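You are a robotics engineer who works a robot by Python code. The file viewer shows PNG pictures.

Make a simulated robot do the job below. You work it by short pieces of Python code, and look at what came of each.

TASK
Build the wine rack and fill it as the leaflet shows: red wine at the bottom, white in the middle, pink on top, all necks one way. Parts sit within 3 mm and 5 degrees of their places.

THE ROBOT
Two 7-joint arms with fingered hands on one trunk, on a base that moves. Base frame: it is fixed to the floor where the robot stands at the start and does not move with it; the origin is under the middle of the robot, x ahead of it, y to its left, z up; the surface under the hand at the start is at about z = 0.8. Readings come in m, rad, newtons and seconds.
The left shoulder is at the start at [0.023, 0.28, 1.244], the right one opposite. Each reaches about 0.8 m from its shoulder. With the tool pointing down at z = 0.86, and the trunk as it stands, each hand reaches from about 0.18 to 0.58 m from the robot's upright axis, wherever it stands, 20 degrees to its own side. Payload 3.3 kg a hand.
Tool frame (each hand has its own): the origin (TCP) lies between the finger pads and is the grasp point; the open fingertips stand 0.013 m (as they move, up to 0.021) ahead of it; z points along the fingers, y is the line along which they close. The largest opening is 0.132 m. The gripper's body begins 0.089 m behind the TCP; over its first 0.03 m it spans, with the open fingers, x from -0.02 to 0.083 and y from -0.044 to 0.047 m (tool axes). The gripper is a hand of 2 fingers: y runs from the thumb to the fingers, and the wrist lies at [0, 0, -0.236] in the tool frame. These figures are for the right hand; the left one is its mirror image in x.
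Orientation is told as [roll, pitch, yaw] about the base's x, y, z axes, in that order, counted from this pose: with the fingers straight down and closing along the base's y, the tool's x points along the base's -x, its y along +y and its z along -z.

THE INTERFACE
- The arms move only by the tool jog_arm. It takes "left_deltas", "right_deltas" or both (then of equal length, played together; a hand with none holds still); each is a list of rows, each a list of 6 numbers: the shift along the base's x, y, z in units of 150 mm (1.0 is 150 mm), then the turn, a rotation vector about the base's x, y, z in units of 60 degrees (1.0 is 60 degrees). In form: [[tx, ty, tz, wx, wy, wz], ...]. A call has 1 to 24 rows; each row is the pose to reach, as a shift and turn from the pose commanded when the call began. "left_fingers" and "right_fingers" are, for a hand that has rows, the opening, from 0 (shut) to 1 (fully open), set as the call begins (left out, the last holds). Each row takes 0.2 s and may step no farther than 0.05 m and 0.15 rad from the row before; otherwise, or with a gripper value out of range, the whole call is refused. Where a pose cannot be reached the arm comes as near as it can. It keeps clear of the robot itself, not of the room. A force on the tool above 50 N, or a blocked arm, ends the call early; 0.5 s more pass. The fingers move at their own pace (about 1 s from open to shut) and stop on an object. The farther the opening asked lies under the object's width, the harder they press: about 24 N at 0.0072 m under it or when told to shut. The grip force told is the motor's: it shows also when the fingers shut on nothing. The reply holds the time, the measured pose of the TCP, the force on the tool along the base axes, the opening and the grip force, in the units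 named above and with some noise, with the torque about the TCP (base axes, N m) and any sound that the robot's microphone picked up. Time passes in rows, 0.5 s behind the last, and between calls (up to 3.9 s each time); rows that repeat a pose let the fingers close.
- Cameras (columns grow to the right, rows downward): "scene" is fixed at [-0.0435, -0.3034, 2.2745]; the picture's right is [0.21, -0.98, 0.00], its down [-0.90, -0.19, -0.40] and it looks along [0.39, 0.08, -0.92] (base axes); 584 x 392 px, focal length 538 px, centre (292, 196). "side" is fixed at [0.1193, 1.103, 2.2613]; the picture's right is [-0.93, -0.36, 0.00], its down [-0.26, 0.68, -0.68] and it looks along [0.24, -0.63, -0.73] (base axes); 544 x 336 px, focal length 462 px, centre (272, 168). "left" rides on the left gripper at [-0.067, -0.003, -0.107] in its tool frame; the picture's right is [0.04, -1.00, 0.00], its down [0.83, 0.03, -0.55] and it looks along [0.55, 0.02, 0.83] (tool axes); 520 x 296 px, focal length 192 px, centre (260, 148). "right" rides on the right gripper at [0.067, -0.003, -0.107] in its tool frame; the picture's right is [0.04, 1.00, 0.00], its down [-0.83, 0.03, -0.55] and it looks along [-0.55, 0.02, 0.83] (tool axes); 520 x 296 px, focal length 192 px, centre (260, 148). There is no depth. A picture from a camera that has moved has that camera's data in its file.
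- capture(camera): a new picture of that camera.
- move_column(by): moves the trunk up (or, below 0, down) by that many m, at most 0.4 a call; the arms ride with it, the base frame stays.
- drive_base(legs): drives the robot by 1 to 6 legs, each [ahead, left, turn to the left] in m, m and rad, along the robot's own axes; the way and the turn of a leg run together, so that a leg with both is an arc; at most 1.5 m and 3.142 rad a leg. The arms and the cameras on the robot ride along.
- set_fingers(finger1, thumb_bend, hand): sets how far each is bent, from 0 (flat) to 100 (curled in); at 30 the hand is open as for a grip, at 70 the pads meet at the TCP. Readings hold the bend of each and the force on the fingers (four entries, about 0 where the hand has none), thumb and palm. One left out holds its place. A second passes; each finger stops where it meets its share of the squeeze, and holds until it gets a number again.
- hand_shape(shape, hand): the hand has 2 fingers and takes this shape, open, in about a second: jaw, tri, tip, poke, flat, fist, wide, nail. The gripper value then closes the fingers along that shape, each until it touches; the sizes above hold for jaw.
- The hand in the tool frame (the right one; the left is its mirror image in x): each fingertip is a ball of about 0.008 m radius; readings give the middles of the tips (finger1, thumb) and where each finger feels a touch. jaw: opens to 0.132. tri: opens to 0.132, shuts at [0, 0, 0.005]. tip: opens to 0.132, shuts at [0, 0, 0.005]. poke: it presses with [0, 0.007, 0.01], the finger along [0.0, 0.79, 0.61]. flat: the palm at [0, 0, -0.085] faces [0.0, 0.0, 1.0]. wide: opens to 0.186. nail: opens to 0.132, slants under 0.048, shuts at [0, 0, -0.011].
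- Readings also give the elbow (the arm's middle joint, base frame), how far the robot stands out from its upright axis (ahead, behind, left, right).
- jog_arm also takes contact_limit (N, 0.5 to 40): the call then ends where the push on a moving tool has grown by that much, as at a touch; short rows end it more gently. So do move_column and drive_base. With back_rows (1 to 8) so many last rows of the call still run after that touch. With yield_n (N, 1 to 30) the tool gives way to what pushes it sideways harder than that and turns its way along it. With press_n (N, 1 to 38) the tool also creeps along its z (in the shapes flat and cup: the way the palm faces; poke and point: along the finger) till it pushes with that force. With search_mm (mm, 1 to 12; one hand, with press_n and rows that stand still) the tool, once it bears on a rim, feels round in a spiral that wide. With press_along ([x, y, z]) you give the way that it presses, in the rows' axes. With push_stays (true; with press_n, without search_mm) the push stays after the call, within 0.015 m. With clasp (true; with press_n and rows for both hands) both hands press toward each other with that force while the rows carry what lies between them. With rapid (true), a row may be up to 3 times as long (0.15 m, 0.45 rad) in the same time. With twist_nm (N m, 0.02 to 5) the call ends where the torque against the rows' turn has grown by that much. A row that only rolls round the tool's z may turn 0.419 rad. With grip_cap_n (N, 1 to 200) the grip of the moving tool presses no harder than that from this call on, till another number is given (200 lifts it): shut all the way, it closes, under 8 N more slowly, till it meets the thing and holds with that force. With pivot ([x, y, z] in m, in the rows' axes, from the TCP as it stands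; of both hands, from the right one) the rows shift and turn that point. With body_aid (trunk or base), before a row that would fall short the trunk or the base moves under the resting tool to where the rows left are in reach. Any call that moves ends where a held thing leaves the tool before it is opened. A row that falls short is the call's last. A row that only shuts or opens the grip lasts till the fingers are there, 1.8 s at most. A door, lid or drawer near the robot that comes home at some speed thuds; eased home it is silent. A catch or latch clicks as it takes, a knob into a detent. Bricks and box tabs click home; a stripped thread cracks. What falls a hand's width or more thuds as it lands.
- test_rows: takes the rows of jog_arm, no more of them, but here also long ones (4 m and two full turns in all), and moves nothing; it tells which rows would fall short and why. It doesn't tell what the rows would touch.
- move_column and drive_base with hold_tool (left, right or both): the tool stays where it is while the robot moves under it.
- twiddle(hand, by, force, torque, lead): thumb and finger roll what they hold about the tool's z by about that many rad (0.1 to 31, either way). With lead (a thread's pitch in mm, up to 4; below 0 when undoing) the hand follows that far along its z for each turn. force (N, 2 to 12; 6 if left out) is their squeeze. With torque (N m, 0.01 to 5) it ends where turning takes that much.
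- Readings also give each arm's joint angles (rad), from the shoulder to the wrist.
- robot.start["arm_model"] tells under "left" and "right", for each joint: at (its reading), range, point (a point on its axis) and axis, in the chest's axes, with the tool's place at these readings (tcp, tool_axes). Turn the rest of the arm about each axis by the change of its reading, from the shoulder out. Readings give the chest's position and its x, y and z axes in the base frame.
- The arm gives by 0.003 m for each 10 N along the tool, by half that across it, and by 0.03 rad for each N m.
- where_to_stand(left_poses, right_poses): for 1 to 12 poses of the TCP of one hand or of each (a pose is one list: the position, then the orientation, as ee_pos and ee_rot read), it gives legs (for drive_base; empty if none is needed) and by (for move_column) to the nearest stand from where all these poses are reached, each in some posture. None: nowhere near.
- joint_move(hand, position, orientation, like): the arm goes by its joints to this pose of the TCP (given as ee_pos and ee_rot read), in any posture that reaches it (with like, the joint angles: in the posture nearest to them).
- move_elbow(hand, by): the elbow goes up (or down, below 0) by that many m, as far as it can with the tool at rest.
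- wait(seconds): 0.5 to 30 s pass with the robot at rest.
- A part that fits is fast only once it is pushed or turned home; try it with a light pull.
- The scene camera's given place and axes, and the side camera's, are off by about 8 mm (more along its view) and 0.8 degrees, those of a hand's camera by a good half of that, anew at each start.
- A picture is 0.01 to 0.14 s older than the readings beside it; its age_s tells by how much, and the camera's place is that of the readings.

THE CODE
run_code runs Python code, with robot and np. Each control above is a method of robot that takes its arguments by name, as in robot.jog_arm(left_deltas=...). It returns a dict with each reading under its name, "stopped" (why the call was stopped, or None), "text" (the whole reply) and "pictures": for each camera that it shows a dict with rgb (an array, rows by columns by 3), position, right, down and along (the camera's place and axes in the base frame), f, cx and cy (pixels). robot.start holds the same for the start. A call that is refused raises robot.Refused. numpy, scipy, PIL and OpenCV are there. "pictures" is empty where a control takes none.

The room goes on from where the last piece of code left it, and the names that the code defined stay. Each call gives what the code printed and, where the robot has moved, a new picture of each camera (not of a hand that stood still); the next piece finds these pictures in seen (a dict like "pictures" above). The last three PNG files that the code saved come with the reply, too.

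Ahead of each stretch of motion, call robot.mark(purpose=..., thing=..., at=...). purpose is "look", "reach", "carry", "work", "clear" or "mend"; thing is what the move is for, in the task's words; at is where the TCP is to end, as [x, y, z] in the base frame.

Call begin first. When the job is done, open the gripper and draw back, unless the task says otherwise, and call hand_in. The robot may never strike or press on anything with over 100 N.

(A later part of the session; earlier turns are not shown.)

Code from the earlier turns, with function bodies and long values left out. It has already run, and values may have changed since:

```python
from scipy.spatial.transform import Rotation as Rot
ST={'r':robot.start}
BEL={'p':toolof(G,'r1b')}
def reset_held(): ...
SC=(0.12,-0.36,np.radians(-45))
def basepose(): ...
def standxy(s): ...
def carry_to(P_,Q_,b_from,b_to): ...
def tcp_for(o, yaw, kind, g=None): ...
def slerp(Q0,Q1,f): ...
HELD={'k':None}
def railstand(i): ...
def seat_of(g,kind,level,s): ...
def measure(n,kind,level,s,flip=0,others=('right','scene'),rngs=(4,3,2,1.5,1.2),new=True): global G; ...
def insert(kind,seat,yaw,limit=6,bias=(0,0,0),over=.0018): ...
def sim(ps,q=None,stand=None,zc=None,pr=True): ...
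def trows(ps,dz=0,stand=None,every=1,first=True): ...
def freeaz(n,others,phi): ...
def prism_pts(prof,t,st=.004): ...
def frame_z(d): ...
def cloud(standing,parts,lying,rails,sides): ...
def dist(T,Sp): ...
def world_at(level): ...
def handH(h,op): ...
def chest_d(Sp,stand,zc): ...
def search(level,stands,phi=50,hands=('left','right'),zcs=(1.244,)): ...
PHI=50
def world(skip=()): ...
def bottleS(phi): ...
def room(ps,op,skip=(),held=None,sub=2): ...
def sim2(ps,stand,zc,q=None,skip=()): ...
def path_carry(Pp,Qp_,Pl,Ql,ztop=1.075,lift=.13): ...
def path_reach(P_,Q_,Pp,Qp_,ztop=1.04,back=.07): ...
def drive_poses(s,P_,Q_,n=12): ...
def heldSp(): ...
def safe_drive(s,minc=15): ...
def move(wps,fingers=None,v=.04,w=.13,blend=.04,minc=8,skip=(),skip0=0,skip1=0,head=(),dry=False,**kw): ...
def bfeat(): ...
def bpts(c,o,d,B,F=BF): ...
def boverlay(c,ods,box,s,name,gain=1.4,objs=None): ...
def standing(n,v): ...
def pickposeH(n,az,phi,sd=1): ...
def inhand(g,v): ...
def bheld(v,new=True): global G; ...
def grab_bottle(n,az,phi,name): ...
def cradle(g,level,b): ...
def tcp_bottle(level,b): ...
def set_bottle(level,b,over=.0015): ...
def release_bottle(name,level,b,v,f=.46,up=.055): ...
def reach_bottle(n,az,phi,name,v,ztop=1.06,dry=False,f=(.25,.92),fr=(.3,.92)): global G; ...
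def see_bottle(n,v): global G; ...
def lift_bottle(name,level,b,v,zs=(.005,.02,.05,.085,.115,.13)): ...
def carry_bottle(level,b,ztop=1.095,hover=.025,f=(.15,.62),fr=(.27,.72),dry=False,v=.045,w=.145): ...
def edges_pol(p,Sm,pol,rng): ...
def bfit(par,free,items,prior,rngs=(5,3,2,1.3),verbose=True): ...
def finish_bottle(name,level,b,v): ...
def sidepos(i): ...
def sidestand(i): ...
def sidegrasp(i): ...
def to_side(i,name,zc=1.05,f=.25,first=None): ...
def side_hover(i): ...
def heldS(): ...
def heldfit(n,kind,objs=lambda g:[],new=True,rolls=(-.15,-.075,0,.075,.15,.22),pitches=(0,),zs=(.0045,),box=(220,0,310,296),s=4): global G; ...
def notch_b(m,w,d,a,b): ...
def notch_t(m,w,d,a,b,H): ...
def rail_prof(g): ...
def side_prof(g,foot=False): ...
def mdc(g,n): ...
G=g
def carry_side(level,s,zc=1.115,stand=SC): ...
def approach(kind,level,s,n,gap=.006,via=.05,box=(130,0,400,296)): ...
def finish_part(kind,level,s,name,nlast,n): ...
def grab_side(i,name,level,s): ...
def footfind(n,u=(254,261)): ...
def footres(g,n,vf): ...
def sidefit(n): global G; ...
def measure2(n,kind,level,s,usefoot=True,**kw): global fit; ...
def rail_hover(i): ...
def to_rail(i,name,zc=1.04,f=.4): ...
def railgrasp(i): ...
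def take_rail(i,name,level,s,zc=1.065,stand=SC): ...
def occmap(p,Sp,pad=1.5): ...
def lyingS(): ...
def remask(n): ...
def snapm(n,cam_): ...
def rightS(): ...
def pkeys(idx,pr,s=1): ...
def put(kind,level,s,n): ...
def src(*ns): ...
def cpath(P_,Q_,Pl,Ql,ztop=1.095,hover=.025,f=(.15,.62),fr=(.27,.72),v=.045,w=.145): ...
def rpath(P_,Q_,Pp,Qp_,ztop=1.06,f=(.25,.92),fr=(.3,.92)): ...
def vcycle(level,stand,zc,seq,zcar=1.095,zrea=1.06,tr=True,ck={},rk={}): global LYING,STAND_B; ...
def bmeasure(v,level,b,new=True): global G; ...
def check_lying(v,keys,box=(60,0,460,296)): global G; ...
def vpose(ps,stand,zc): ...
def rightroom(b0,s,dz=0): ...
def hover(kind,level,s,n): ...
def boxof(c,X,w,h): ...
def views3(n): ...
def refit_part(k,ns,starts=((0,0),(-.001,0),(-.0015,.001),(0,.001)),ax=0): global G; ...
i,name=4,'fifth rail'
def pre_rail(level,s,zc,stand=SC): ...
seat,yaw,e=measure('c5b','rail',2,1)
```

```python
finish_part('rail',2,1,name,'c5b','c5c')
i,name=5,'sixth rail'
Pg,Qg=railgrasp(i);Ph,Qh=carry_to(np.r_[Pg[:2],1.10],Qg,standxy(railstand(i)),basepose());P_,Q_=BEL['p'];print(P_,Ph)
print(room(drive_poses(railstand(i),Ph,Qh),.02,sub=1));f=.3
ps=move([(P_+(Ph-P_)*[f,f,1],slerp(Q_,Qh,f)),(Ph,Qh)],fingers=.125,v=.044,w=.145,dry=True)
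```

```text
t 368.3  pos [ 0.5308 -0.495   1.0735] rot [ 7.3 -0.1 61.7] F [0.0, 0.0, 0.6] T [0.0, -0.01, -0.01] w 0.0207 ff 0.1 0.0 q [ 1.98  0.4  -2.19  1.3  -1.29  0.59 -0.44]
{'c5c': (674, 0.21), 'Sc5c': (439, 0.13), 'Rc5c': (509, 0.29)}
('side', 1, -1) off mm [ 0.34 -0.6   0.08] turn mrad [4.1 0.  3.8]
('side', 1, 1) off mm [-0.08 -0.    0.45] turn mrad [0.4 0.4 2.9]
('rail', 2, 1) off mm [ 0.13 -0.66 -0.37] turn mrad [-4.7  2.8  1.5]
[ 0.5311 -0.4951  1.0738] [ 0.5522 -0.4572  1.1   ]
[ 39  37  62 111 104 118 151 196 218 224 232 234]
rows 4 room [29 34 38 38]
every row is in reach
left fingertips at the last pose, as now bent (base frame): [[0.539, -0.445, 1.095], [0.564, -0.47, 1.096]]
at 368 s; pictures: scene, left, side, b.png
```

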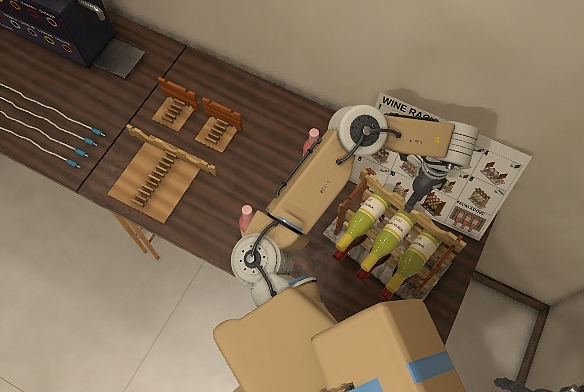

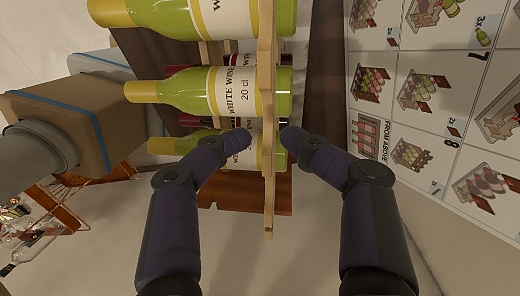

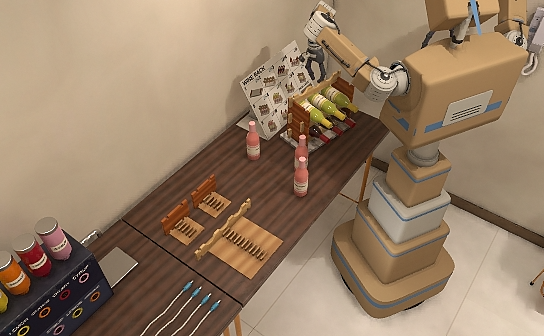

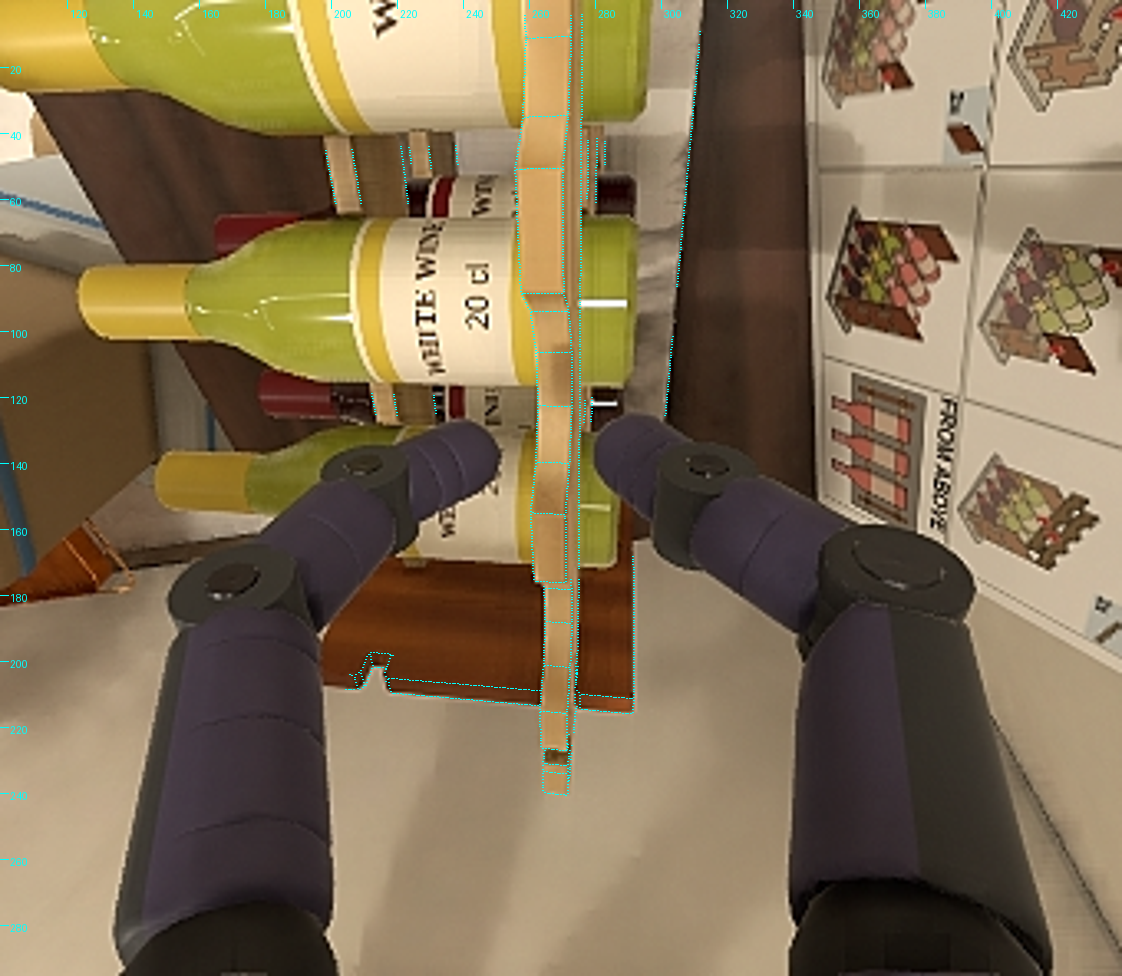

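```python
to_rail(i,name,zc=1.10,f=.3)
```

```text
rows 4 room [29 34 38 38]
t 369.5  pos [ 0.5505 -0.4568  1.099 ] rot [-0.4  0.  44.9] F [0.5, -0.4, 0.8] T [0.01, -0.02, -0.02] w 0.0159 ff 0.0 0.1 q [ 2.12  0.6  -2.2   1.6  -1.26  0.43 -0.65]
drive room 36 208
t 372.7  pos [0.6601 0.2094 1.0989] rot [-0.4  0.1 74.7] F [0.8, 0.3, -0.2] T [0.0, 0.01, 0.01] w 0.016 ff 0.0 0.0 q [ 2.12  0.6  -2.2   1.6  -1.26  0.43 -0.65]
base off [0.0049 0.0062 0.0055]
rows 8 room [215 181 146 112  79  48  29  23]
t 374.8  pos [0.6575 0.2047 0.8681] rot [ 0.  -0.1 74.7] F [0.6, 0.4, -0.8] T [-0.02, -0.03, -0.04] w 0.016 ff 0.1 0.0 q [ 1.51  0.52 -2.18  1.31 -0.93  0.1  -0.74]
{'g5a': (775, 0.19)}
g5a_0=-1.10(0.09)  g5a_1=-0.42(0.10)  g5a_2=-0.51(0.11)  g5a_3=1.20(0.42)  g5a_4=0.47(0.57)  g5a_5=-1.48(0.30)
off [-0.0024 -0.0018  0.0342] [ 0.097  -0.1273 74.7854]
at 375 s; pictures: scene, right, left, side, a.png
```

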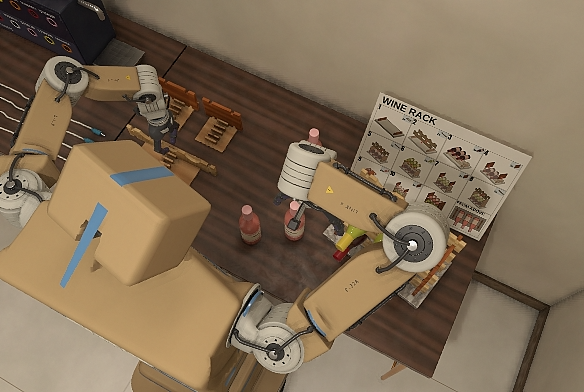

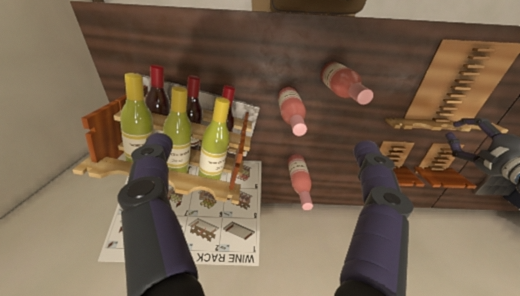

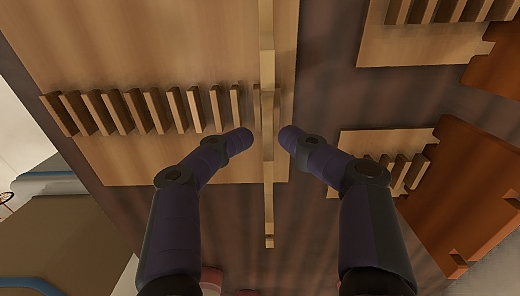

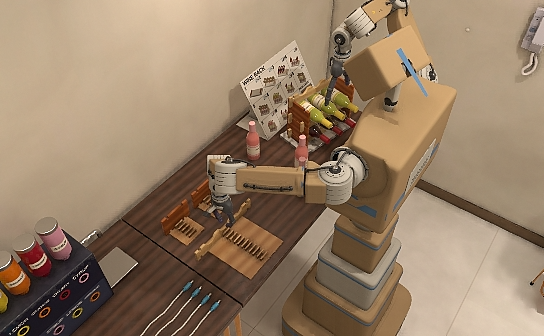

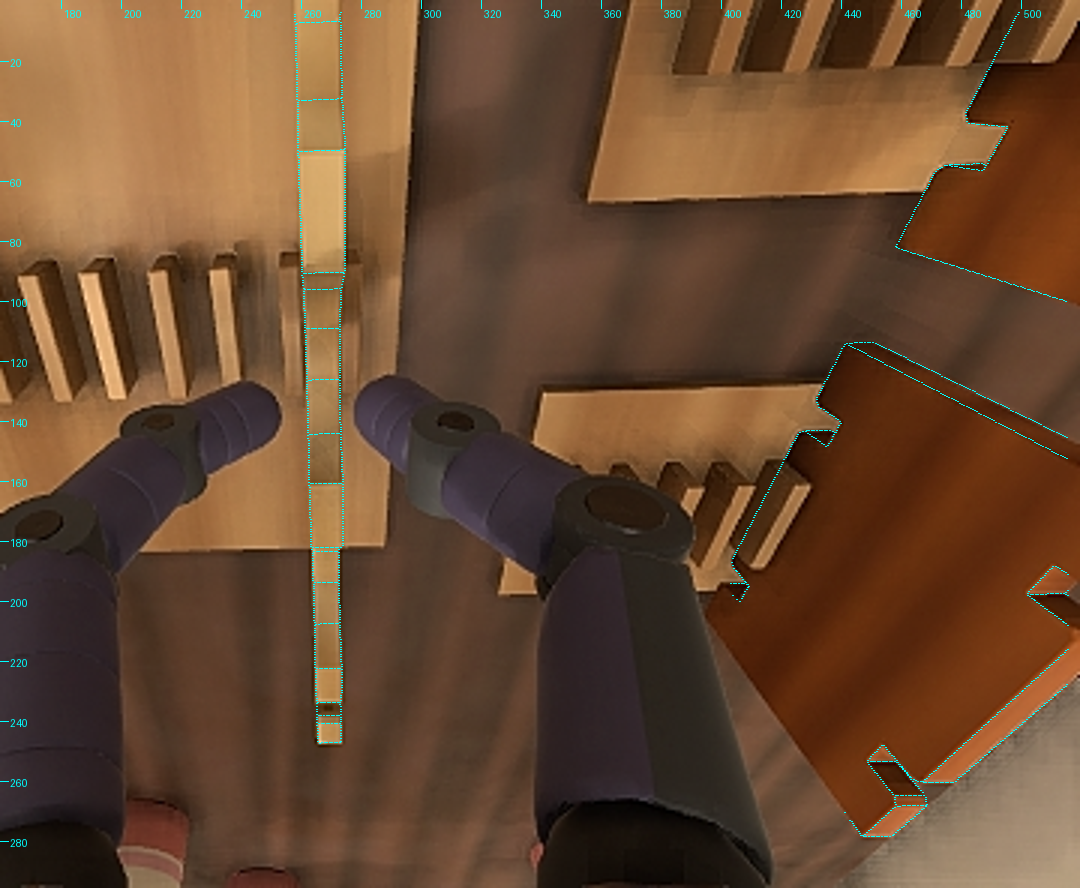

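```python
if pre_rail(2,-1,1.11)>28:
    take_rail(i,name,2,-1,zc=1.11)
```

```text
[150 138 120 101  96  62  56  56  56  56  56  56] [0.5857 0.1611 1.11  ]
every row is in reach
t 377.1  pos [0.6596 0.206  0.8352] rot [ 0.  -0.1 74.7] F [0.2, -0.3, 0.6] T [0.0, 0.04, 0.04] w 0.016 ff 0.0 0.1 q [ 1.42  0.47 -2.2   1.17 -0.87  0.12 -0.78]
t 378.0  pos [0.6593 0.2066 0.8354] rot [ 0.1 -0.1 74.7] F [-2.1, -0.2, 1.5] T [-0.01, 0.03, 0.0] w 0.0042 ff 9.9 7.8 q [ 1.42  0.47 -2.2   1.17 -0.87  0.12 -0.78]
[[0.0014, 0.0109, 0.0133], [-0.0005, -0.0092, 0.0123]]
rows 12 room [  5  11  22  38  64  97 129 162 169 168 170 174]
t 380.9  pos [0.588  0.1622 1.1112] rot [ 2.8  0.2 91.3] F [0.6, -0.4, -0.1] T [0.01, -0.02, 0.01] w 0.0054 ff 22.7 22.7 q [ 2.14  0.57 -2.06  1.86 -1.28  0.45 -0.05]
87.8 [  0.4   2.6   5.  128.7   6.7   0.1]
87.7 [  0.4   2.6   5.  128.8   6.7   0.1]
86.9 [  0.4   2.6   5.  128.9   6.8   0.1]
at 381 s; pictures: scene, left, side, a.png
```

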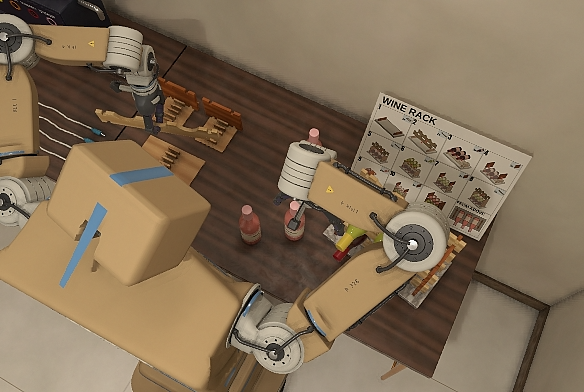

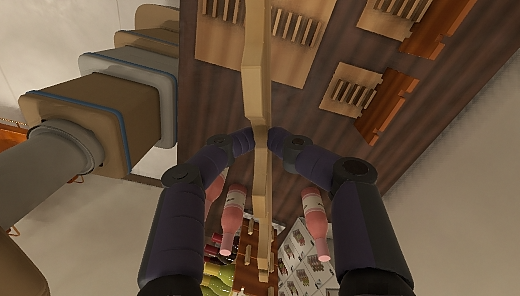

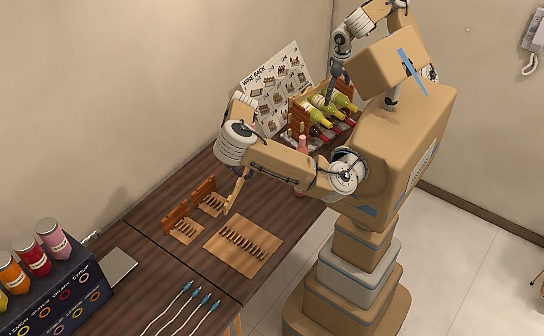

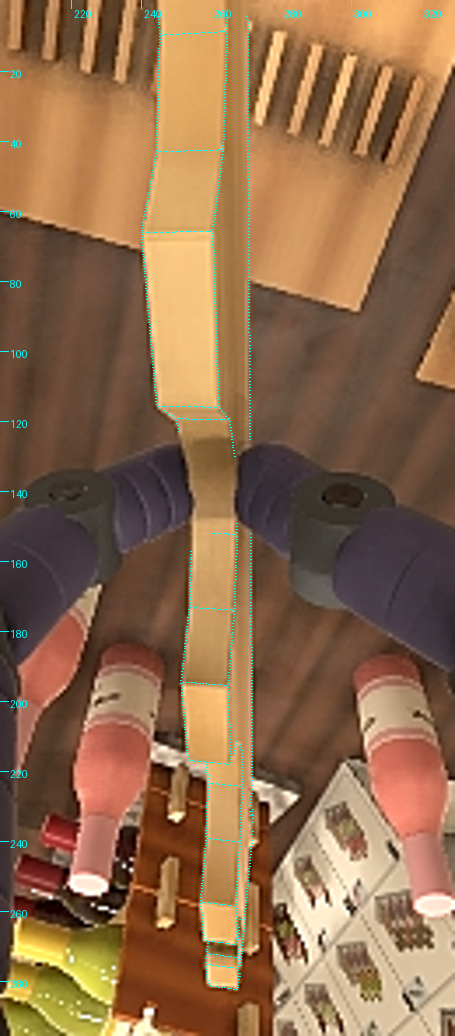

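```python
r=safe_drive(SC)
seat,yaw,e=hover('rail',2,-1,'c6')
```

```text
drive room 55 208
t 383.6  pos [ 0.4685 -0.4589  1.1107] rot [ 2.9  0.1 61.6] F [-0.4, -0.4, -0.3] T [-0.02, -0.02, -0.01] w 0.0054 ff 22.7 22.6 q [ 2.14  0.57 -2.06  1.86 -1.28  0.45 -0.05]
base off [ 0.0013 -0.0013  0.0024]
rows 4 room [45 27 13  7]
t 385.3  pos [ 0.4643 -0.4596  1.0601] rot [ 7.1 -0.5 61.7] F [0.2, 0.3, -0.6] T [0.02, -0.01, -0.01] w 0.0054 ff 22.6 22.6 q [ 2.    0.54 -2.1   1.78 -1.23  0.42 -0.1 ]
{'c6a': (1009, 0.21), 'Rc6a': (624, 0.23), 'Sc6a': (553, 0.15)}
hx=0.11(0.08)  hy=2.40(0.03)  hz_=4.32(0.12)  hrx=130.45(1.73)  hry=2.52(1.07)  hrz=0.79(0.34)  c6a_0=0.95(0.26)  c6a_1=0.36(0.31)  c6a_2=0.60(0.19)  c6a_3=3.07(1.29)  c6a_4=0.17(1.02)  c6a_5=0.57(0.79)
ends off (a,b,z mm): [-0.33  0.74 31.36] [-0.21  0.75 29.65] roll,pitch,yaw mrad [-6.6 -6.3  0.4]
  sd [0.32 0.17 0.43 0.14 0.17 0.19]
at 385 s; pictures: scene, right, left, side, a.png, b.png
```

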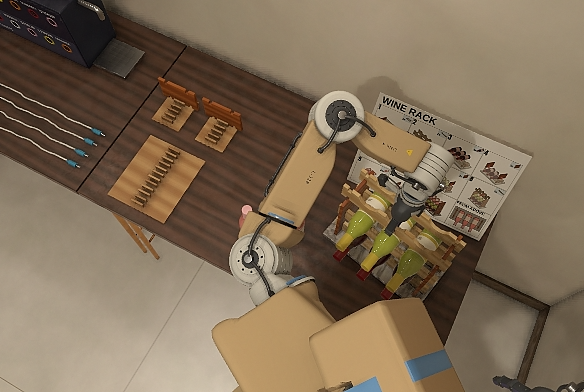

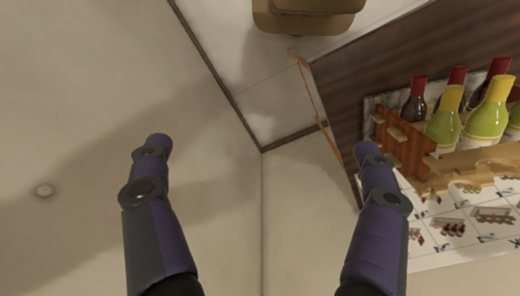

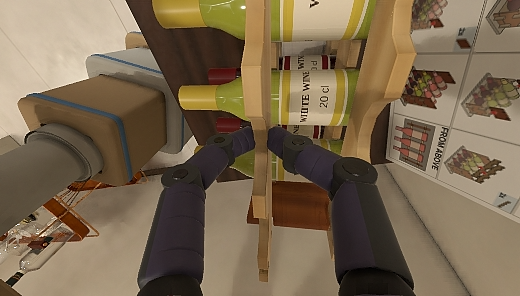

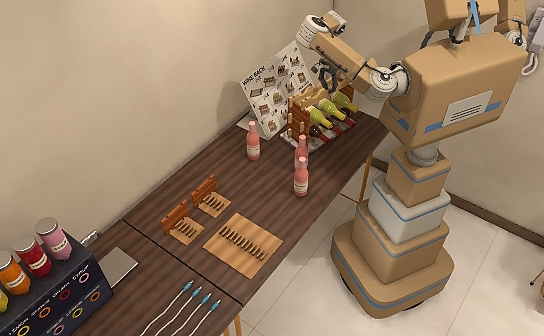

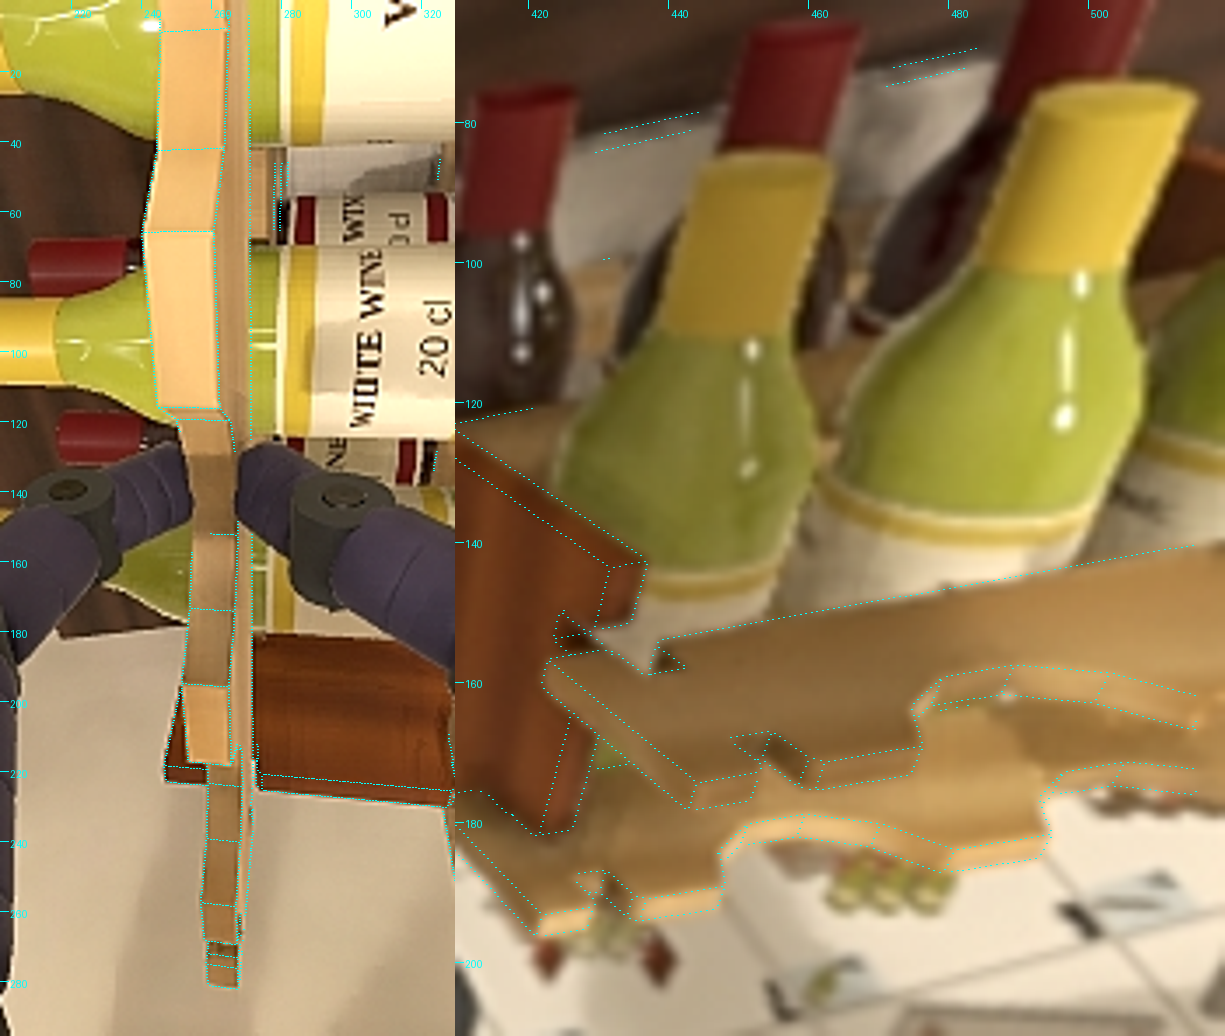

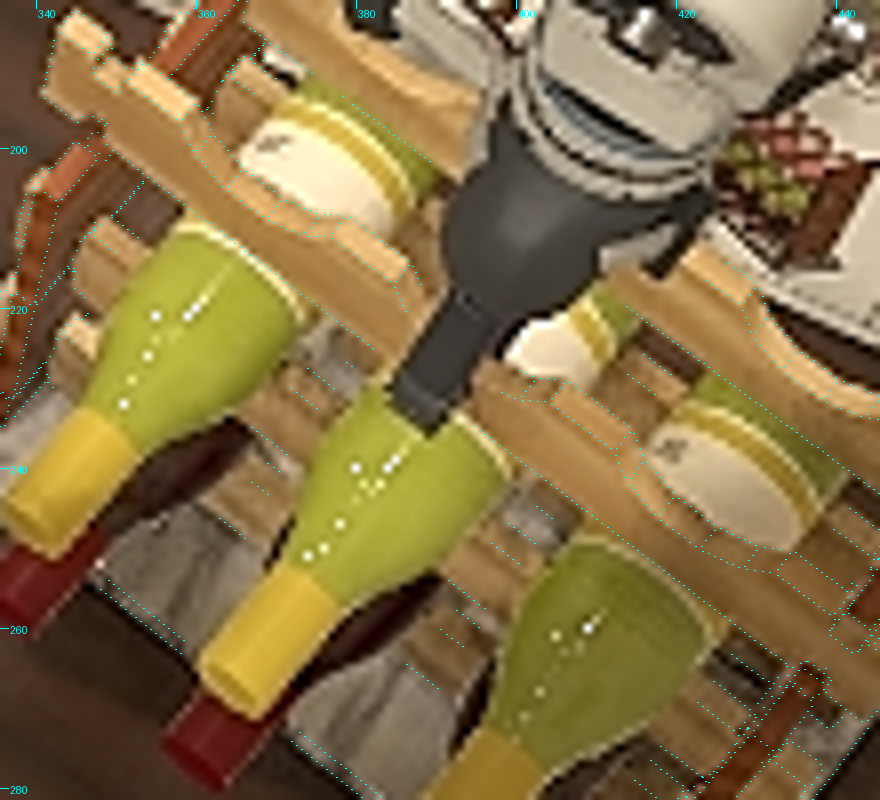

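```python
r=insert('rail',seat,yaw)
seat,yaw,e=measure('c6b','rail',2,-1);views3('c6b')
```

```text
t 387.9  pos [ 0.4622 -0.4598  1.0296] rot [ 7.4 -0.2 61.5] F [1.0, 1.0, 2.9] T [0.01, -0.01, 0.02] w 0.0058 ff 23.8 24.0 q [ 1.93  0.53 -2.11  1.76 -1.18  0.36 -0.1 ]
z left 0.1 mm
{'c6b': (1123, 0.21), 'Rc6b': (627, 0.25), 'Sc6b': (560, 0.14)}
hx=0.20(0.08)  hy=2.56(0.03)  hz_=4.05(0.12)  hrx=133.64(1.64)  hry=3.76(1.06)  hrz=-0.22(0.32)  c6b_0=-0.16(0.23)  c6b_1=-0.16(0.26)  c6b_2=0.67(0.17)  c6b_3=-2.88(1.19)  c6b_4=-1.51(0.99)  c6b_5=0.58(0.76)
ends off (a,b,z mm): [-0.29 -0.65 -1.24] [-0.2  -0.65 -0.04] roll,pitch,yaw mrad [-1.5  4.4  0.3]
  sd [0.32 0.16 0.38 0.13 0.16 0.18]
at 388 s; pictures: scene, left, side, a.png, b.png
```

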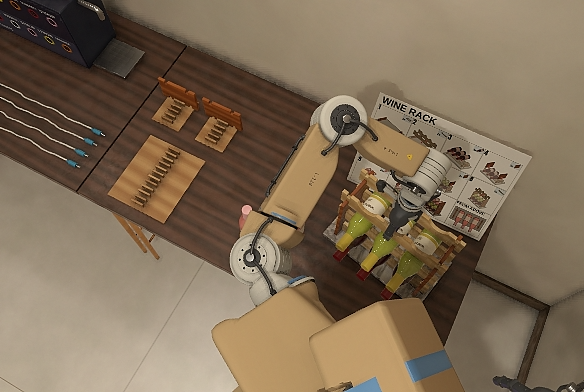

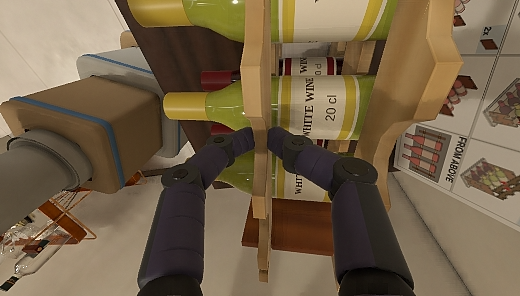

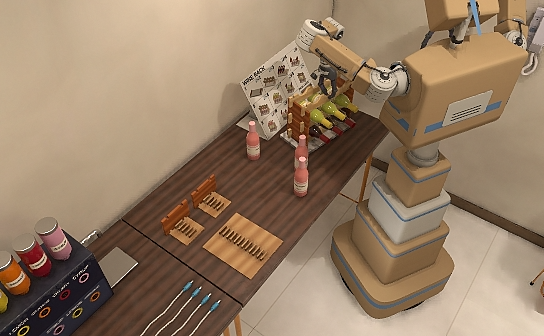

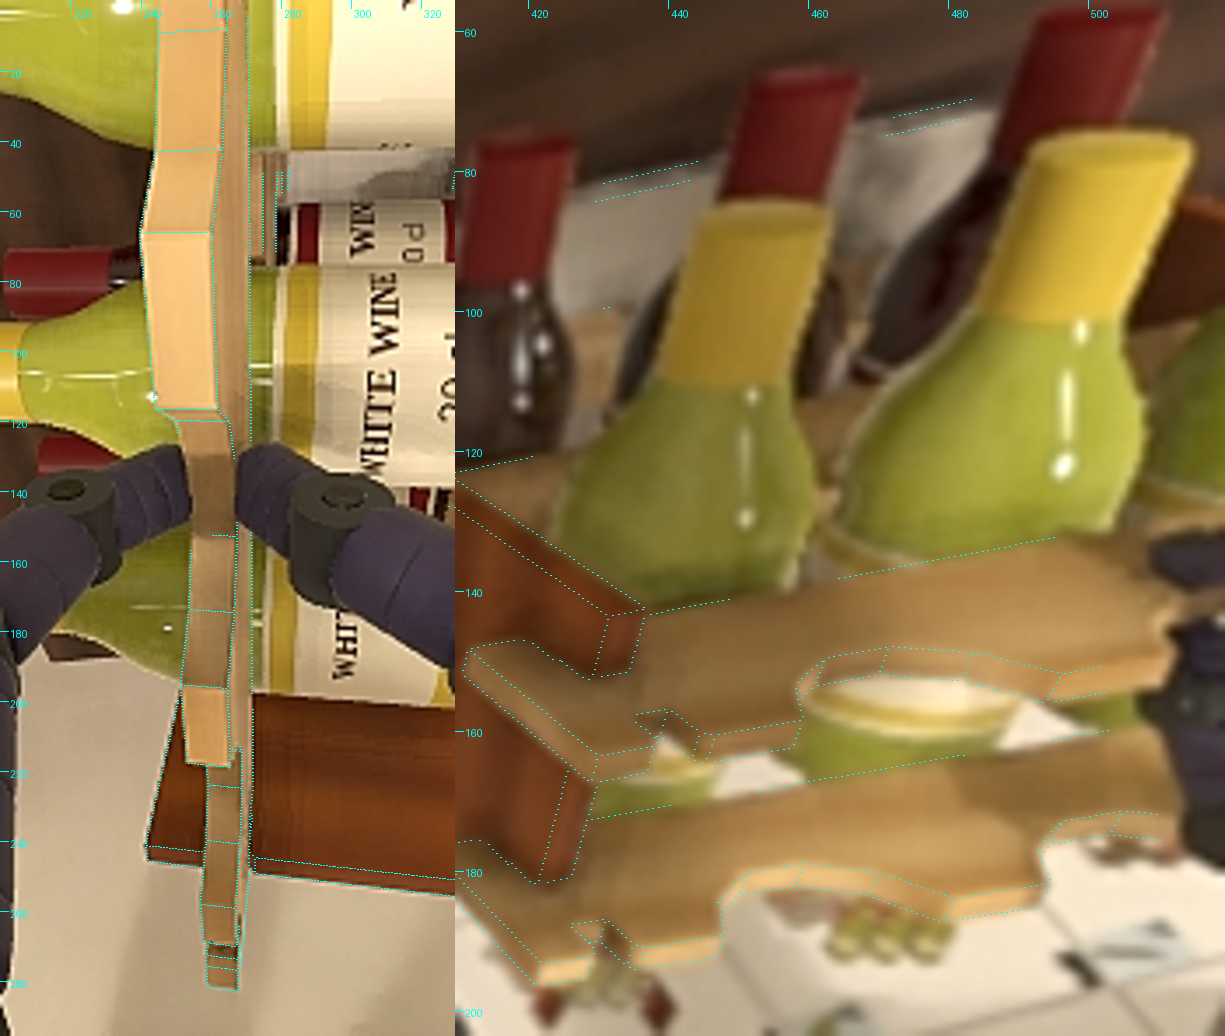

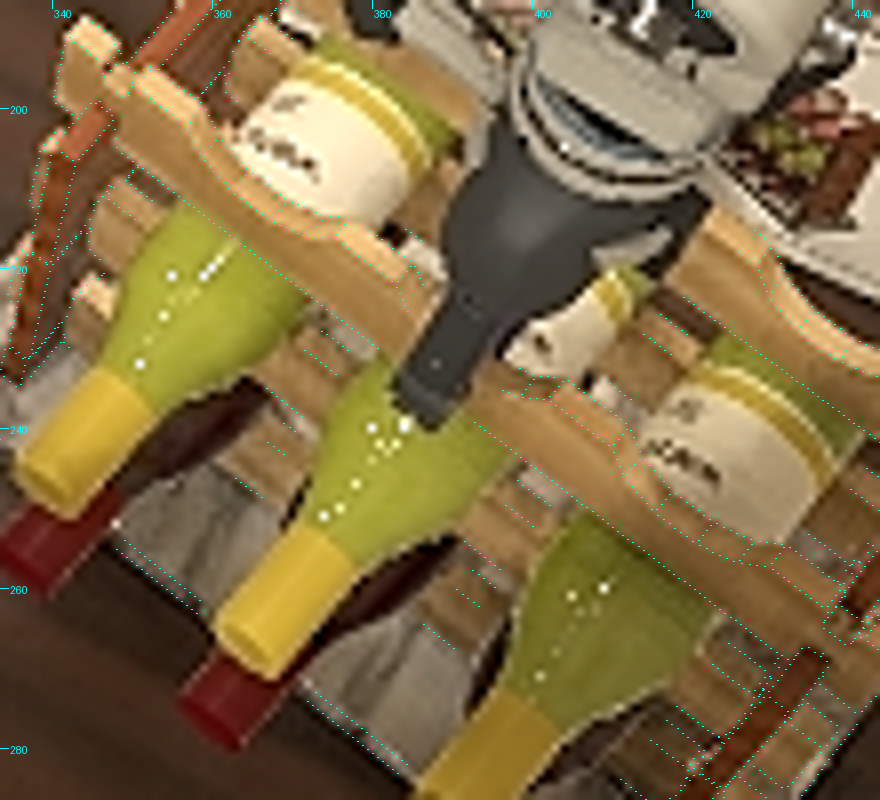

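```python
finish_part('rail',2,-1,name,'c6b','c6c')
ZC=ST['r']['chest position'][2];print(ZC)
stands=[(u,v,np.radians(h)) for u in(.06,.10,.13) for v in(-.43,-.39,-.35) for h in(-18,-24,-30)]
R3=search2(2,stands,zcs=(ZC,))
seen_=set()
for r_ in R3:
    k=tuple(r_[2])+(r_[3],)
    if k in seen_: continue
    seen_.add(k);print(r_)
    if len(seen_)>8: break
```

```text
t 391.4  pos [ 0.4622 -0.4599  1.0722] rot [ 7.4 -0.2 61.5] F [0.8, -1.1, 0.4] T [0.01, 0.0, 0.01] w 0.0187 ff 0.1 0.0 q [ 2.02  0.54 -2.07  1.77 -1.26  0.45 -0.11]
{'c6c': (977, 0.22), 'Sc6c': (579, 0.14), 'Rc6c': (661, 0.26)}
('side', 1, 1) off mm [ 0.2  -0.17  0.34] turn mrad [3.9 0.5 3.3]
('rail', 2, 1) off mm [ 0.11 -0.71 -0.09] turn mrad [-4.4  1.2  0.9]
('rail', 2, -1) off mm [-0.29 -1.26 -0.25] turn mrad [-5.1  0.7  1.2]
1.3247
(np.float64(0.26), 'left', [0.1, -0.39, -24.0], 1.3247, [0.31, 0.26], [('P1', -100, 0.27), ('P2', -100, 0.41), ('P3', -35, 0.36)])
(np.float64(0.25), 'left', [0.06, -0.35, -30.0], 1.3247, [0.3, 0.25], [('P1', -105, 0.25), ('P2', -105, 0.37), ('P3', -35, 0.36)])
(np.float64(0.24), 'left', [0.1, -0.35, -24.0], 1.3247, [0.3, 0.24], [('P1', -105, 0.3), ('P2', -105, 0.46), ('P3', -35, 0.47)])
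(np.float64(0.24), 'left', [0.13, -0.39, -24.0], 1.3247, [0.25, 0.24], [('P1', -105, 0.25), ('P2', -105, 0.38), ('P3', -40, 0.49)])
(np.float64(0.24), 'left', [0.13, -0.39, -18.0], 1.3247, [0.32, 0.24], [('P1', -100, 0.29), ('P2', -100, 0.44), ('P3', -35, 0.38)])
(np.float64(0.23), 'left', [0.1, -0.35, -30.0], 1.3247, [0.25, 0.23], [('P1', -115, 0.27), ('P2', -115, 0.39), ('P3', -45, 0.45)])
(np.float64(0.23), 'left', [0.13, -0.43, -18.0], 1.3247, [0.33, 0.27], [('P1', -90, 0.27), ('P2', -95, 0.38), ('P3', -35, 0.23)])
(np.float64(0.22), 'left', [0.06, -0.39, -30.0], 1.3247, [0.31, 0.26], [('P1', -100, 0.22), ('P2', -100, 0.34), ('P3', -35, 0.23)])
(np.float64(0.19), 'left', [0.13, -0.35, -30.0], 1.3247, [0.19, 0.21], [('P1', -125, 0.26), ('P2', -120, 0.4), ('P3', -55, 0.4)])
at 391 s; pictures: scene, left, side, b.png
```

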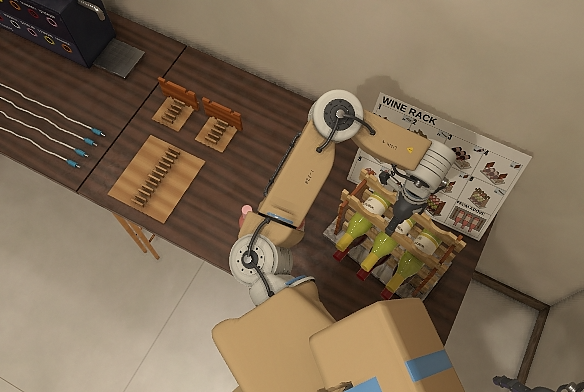

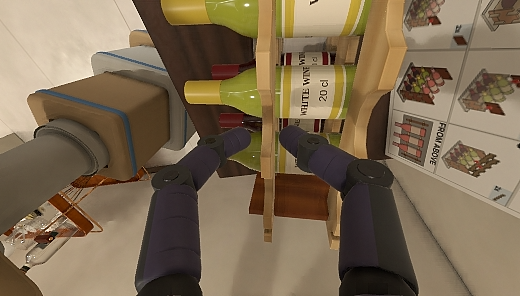

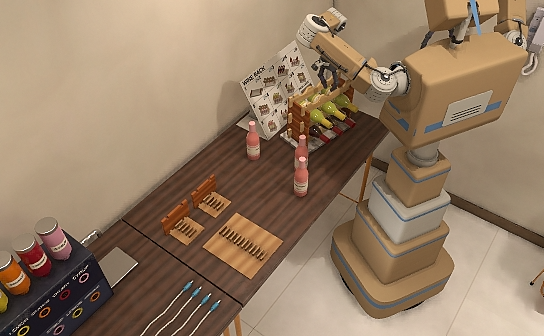

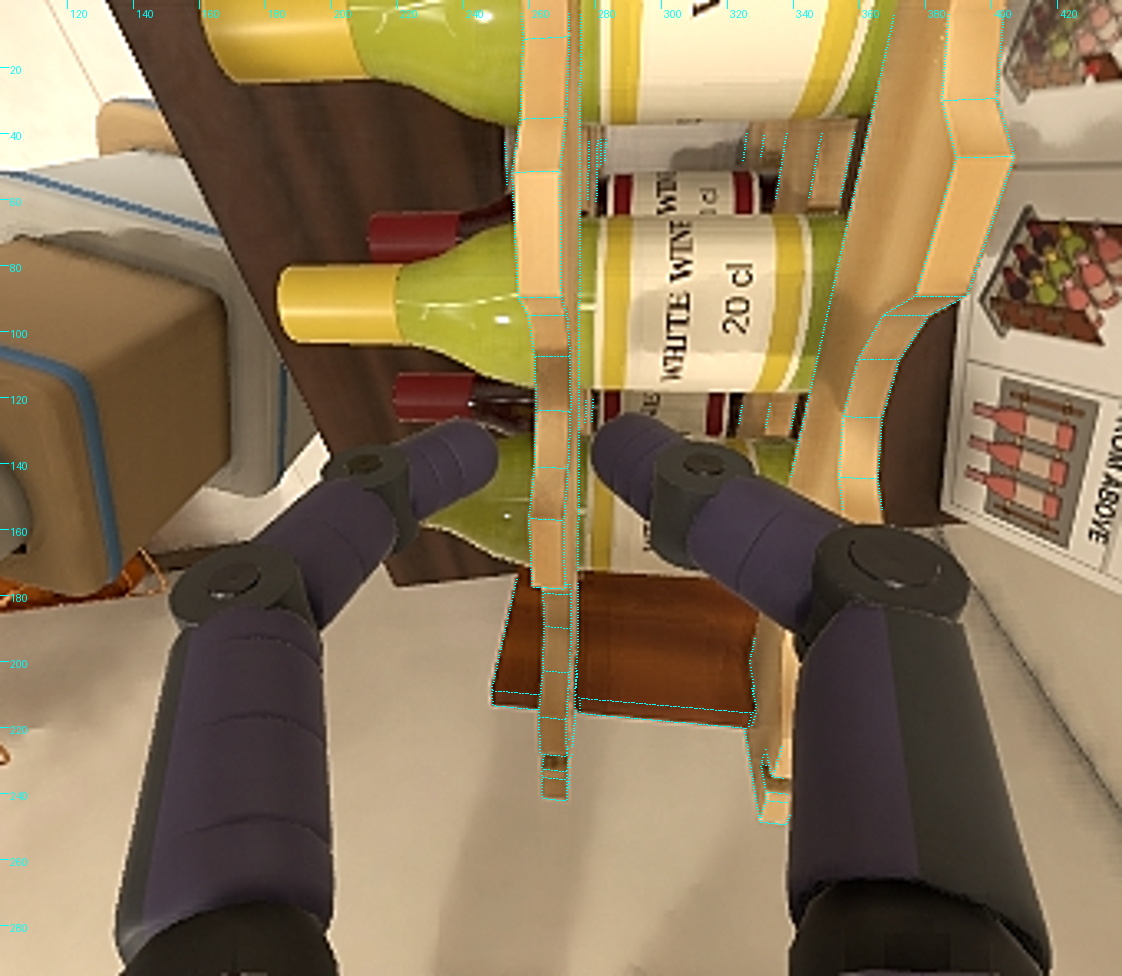

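```python
SD2=(.11,-.385,np.radians(-24))
vcycle(2,SD2,ZC,[('P3',-42,-.08),('P1',-100,0),('P2',-100,.08)],zcar=1.15,zrea=1.14,tr=True)
n,az='P3',-42
Pp,Qp_=pickposeH(n,az,PHI);pre=Pp-Qp_[:,2]*.07
Ph,Qh=carry_to(pre+[0,0,.19],Qp_,standxy(SD2),basepose());P_,Q_=BEL['p'];print(P_,Ph,np.degrees(Rot.from_matrix(Qh@Q_.T).as_rotvec()))
wp=[(P_+(Ph-P_)*[.2,.2,1],slerp(Q_,Qh,.2)),(Ph,Qh)]
ps=move(wp,fingers=.57,v=.044,w=.145,dry=True);o=sim(ps,pr=True)
print(room(drive_poses(SD2,Ph,Qh),.075,sub=1))
```

```text
P3 reach 2 [48 35]
  in [62]
  q range [ 0.8  0.9 -1.3  0.9 -0.5  0.  -0.4] [ 1.1  1.4 -1.3  1.6 -0.2  0.2 -0.1] err 0.000 arm room 0.052
   every row is in reach
  lift [9]
  carry 23 [110 114 110 108 108 109 104  91  78  66  56  49  47  48  51  54  55  55  56  53  44  25  12]
  q range [ 0.8 -0.1 -2.   0.9 -1.2 -0.5 -1.2] [ 2.1  1.2 -1.2  2.  -0.2  0.2 -0.3] err 0.000 arm room 0.052
   every row is in reach
P1 reach 22 [ 31  30  34  46  63  84  98 102 107 111 116 127 130 127 127 119  90  59  43  44  38  35]
  in [65]
  q range [-1.1 -0.1 -2.   1.1 -1.5 -0.3 -1.6] [ 2.1  1.8  0.3  2.3  0.1  1.2 -0.9] err 0.202 arm room 0.176
   left hand would fall short: row 16, 17, 18 (row 16: joint 3, 5 at its end (1 is at the shoulder); short by 0.033 m and 0.14 rad; another posture of the arm reaches the last pose; with body_aid the rob
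  lift [9]
  carry 19 [70 61 57 59 70 78 78 80 73 57 46 43 44 47 54 52 42 23 12]
  q range [-1.1  1.8 -0.5  1.4 -1.4 -0.6 -1.5] [ 0.   2.6  1.4  2.3  0.1  1.1 -0.9] err 0.238 arm room 0.212
   every row is in reach
P2 reach 21 [ 31  33  36  43  52  64  77  86  95  96  96 100 108 121 126 102  68  46  45  38  35]
  in [65]
  q range [-1.1  1.9  0.   1.3 -1.3 -0.5 -1.3] [-0.4  2.6  1.3  2.3  0.4  1.  -0.5] err 0.225 arm room 0.211
   every row is in reach
  lift [9]
  carry 19 [79 75 71 66 65 61 53 47 42 41 41 43 47 53 51 51 43 23 12]
  q range [-1.1  2.  -0.1  1.5 -1.2 -0.6 -1.6] [-0.4  2.6  1.2  2.2  0.4  0.8 -0.5] err 0.256 arm room 0.161
   every row is in reach
[ 0.4638 -0.4593  1.0716] [ 0.7264 -0.4091  1.1139] [-52.2675  -6.7353  55.0342]
rows 11 room [23 27 44 53 50 50 56 64 80 76 69]
every row is in reach
left fingertips at the last pose, as now bent (base frame): [[0.712, -0.421, 1.111], [0.744, -0.404, 1.111]]
[[ 2.052  0.598 -2.08   1.765 -1.246  0.445 -0.112  0.     0.22   0.341  1.43 ]
 [ 2.104  0.847 -2.023  1.776 -1.245  0.369 -0.107  0.     0.221  0.335  1.421]
 [ 1.99   1.076 -1.865  1.753 -1.208  0.228 -0.125  0.     0.258  0.314  1.383]
 [ 1.796  1.25  -1.673  1.711 -1.083  0.125 -0.138  0.     0.383  0.286  1.348]
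 [ 1.553  1.361 -1.504  1.659 -0.847  0.069 -0.116  0.     0.619  0.247  1.325]
 [ 1.377  1.392 -1.388  1.621 -0.692  0.047 -0.087  0.     0.774  0.226  1.315]]
[ 75  82  89  87  89  92  98 106 108 110 114 121]
at 391 s; pictures: scene, side
```

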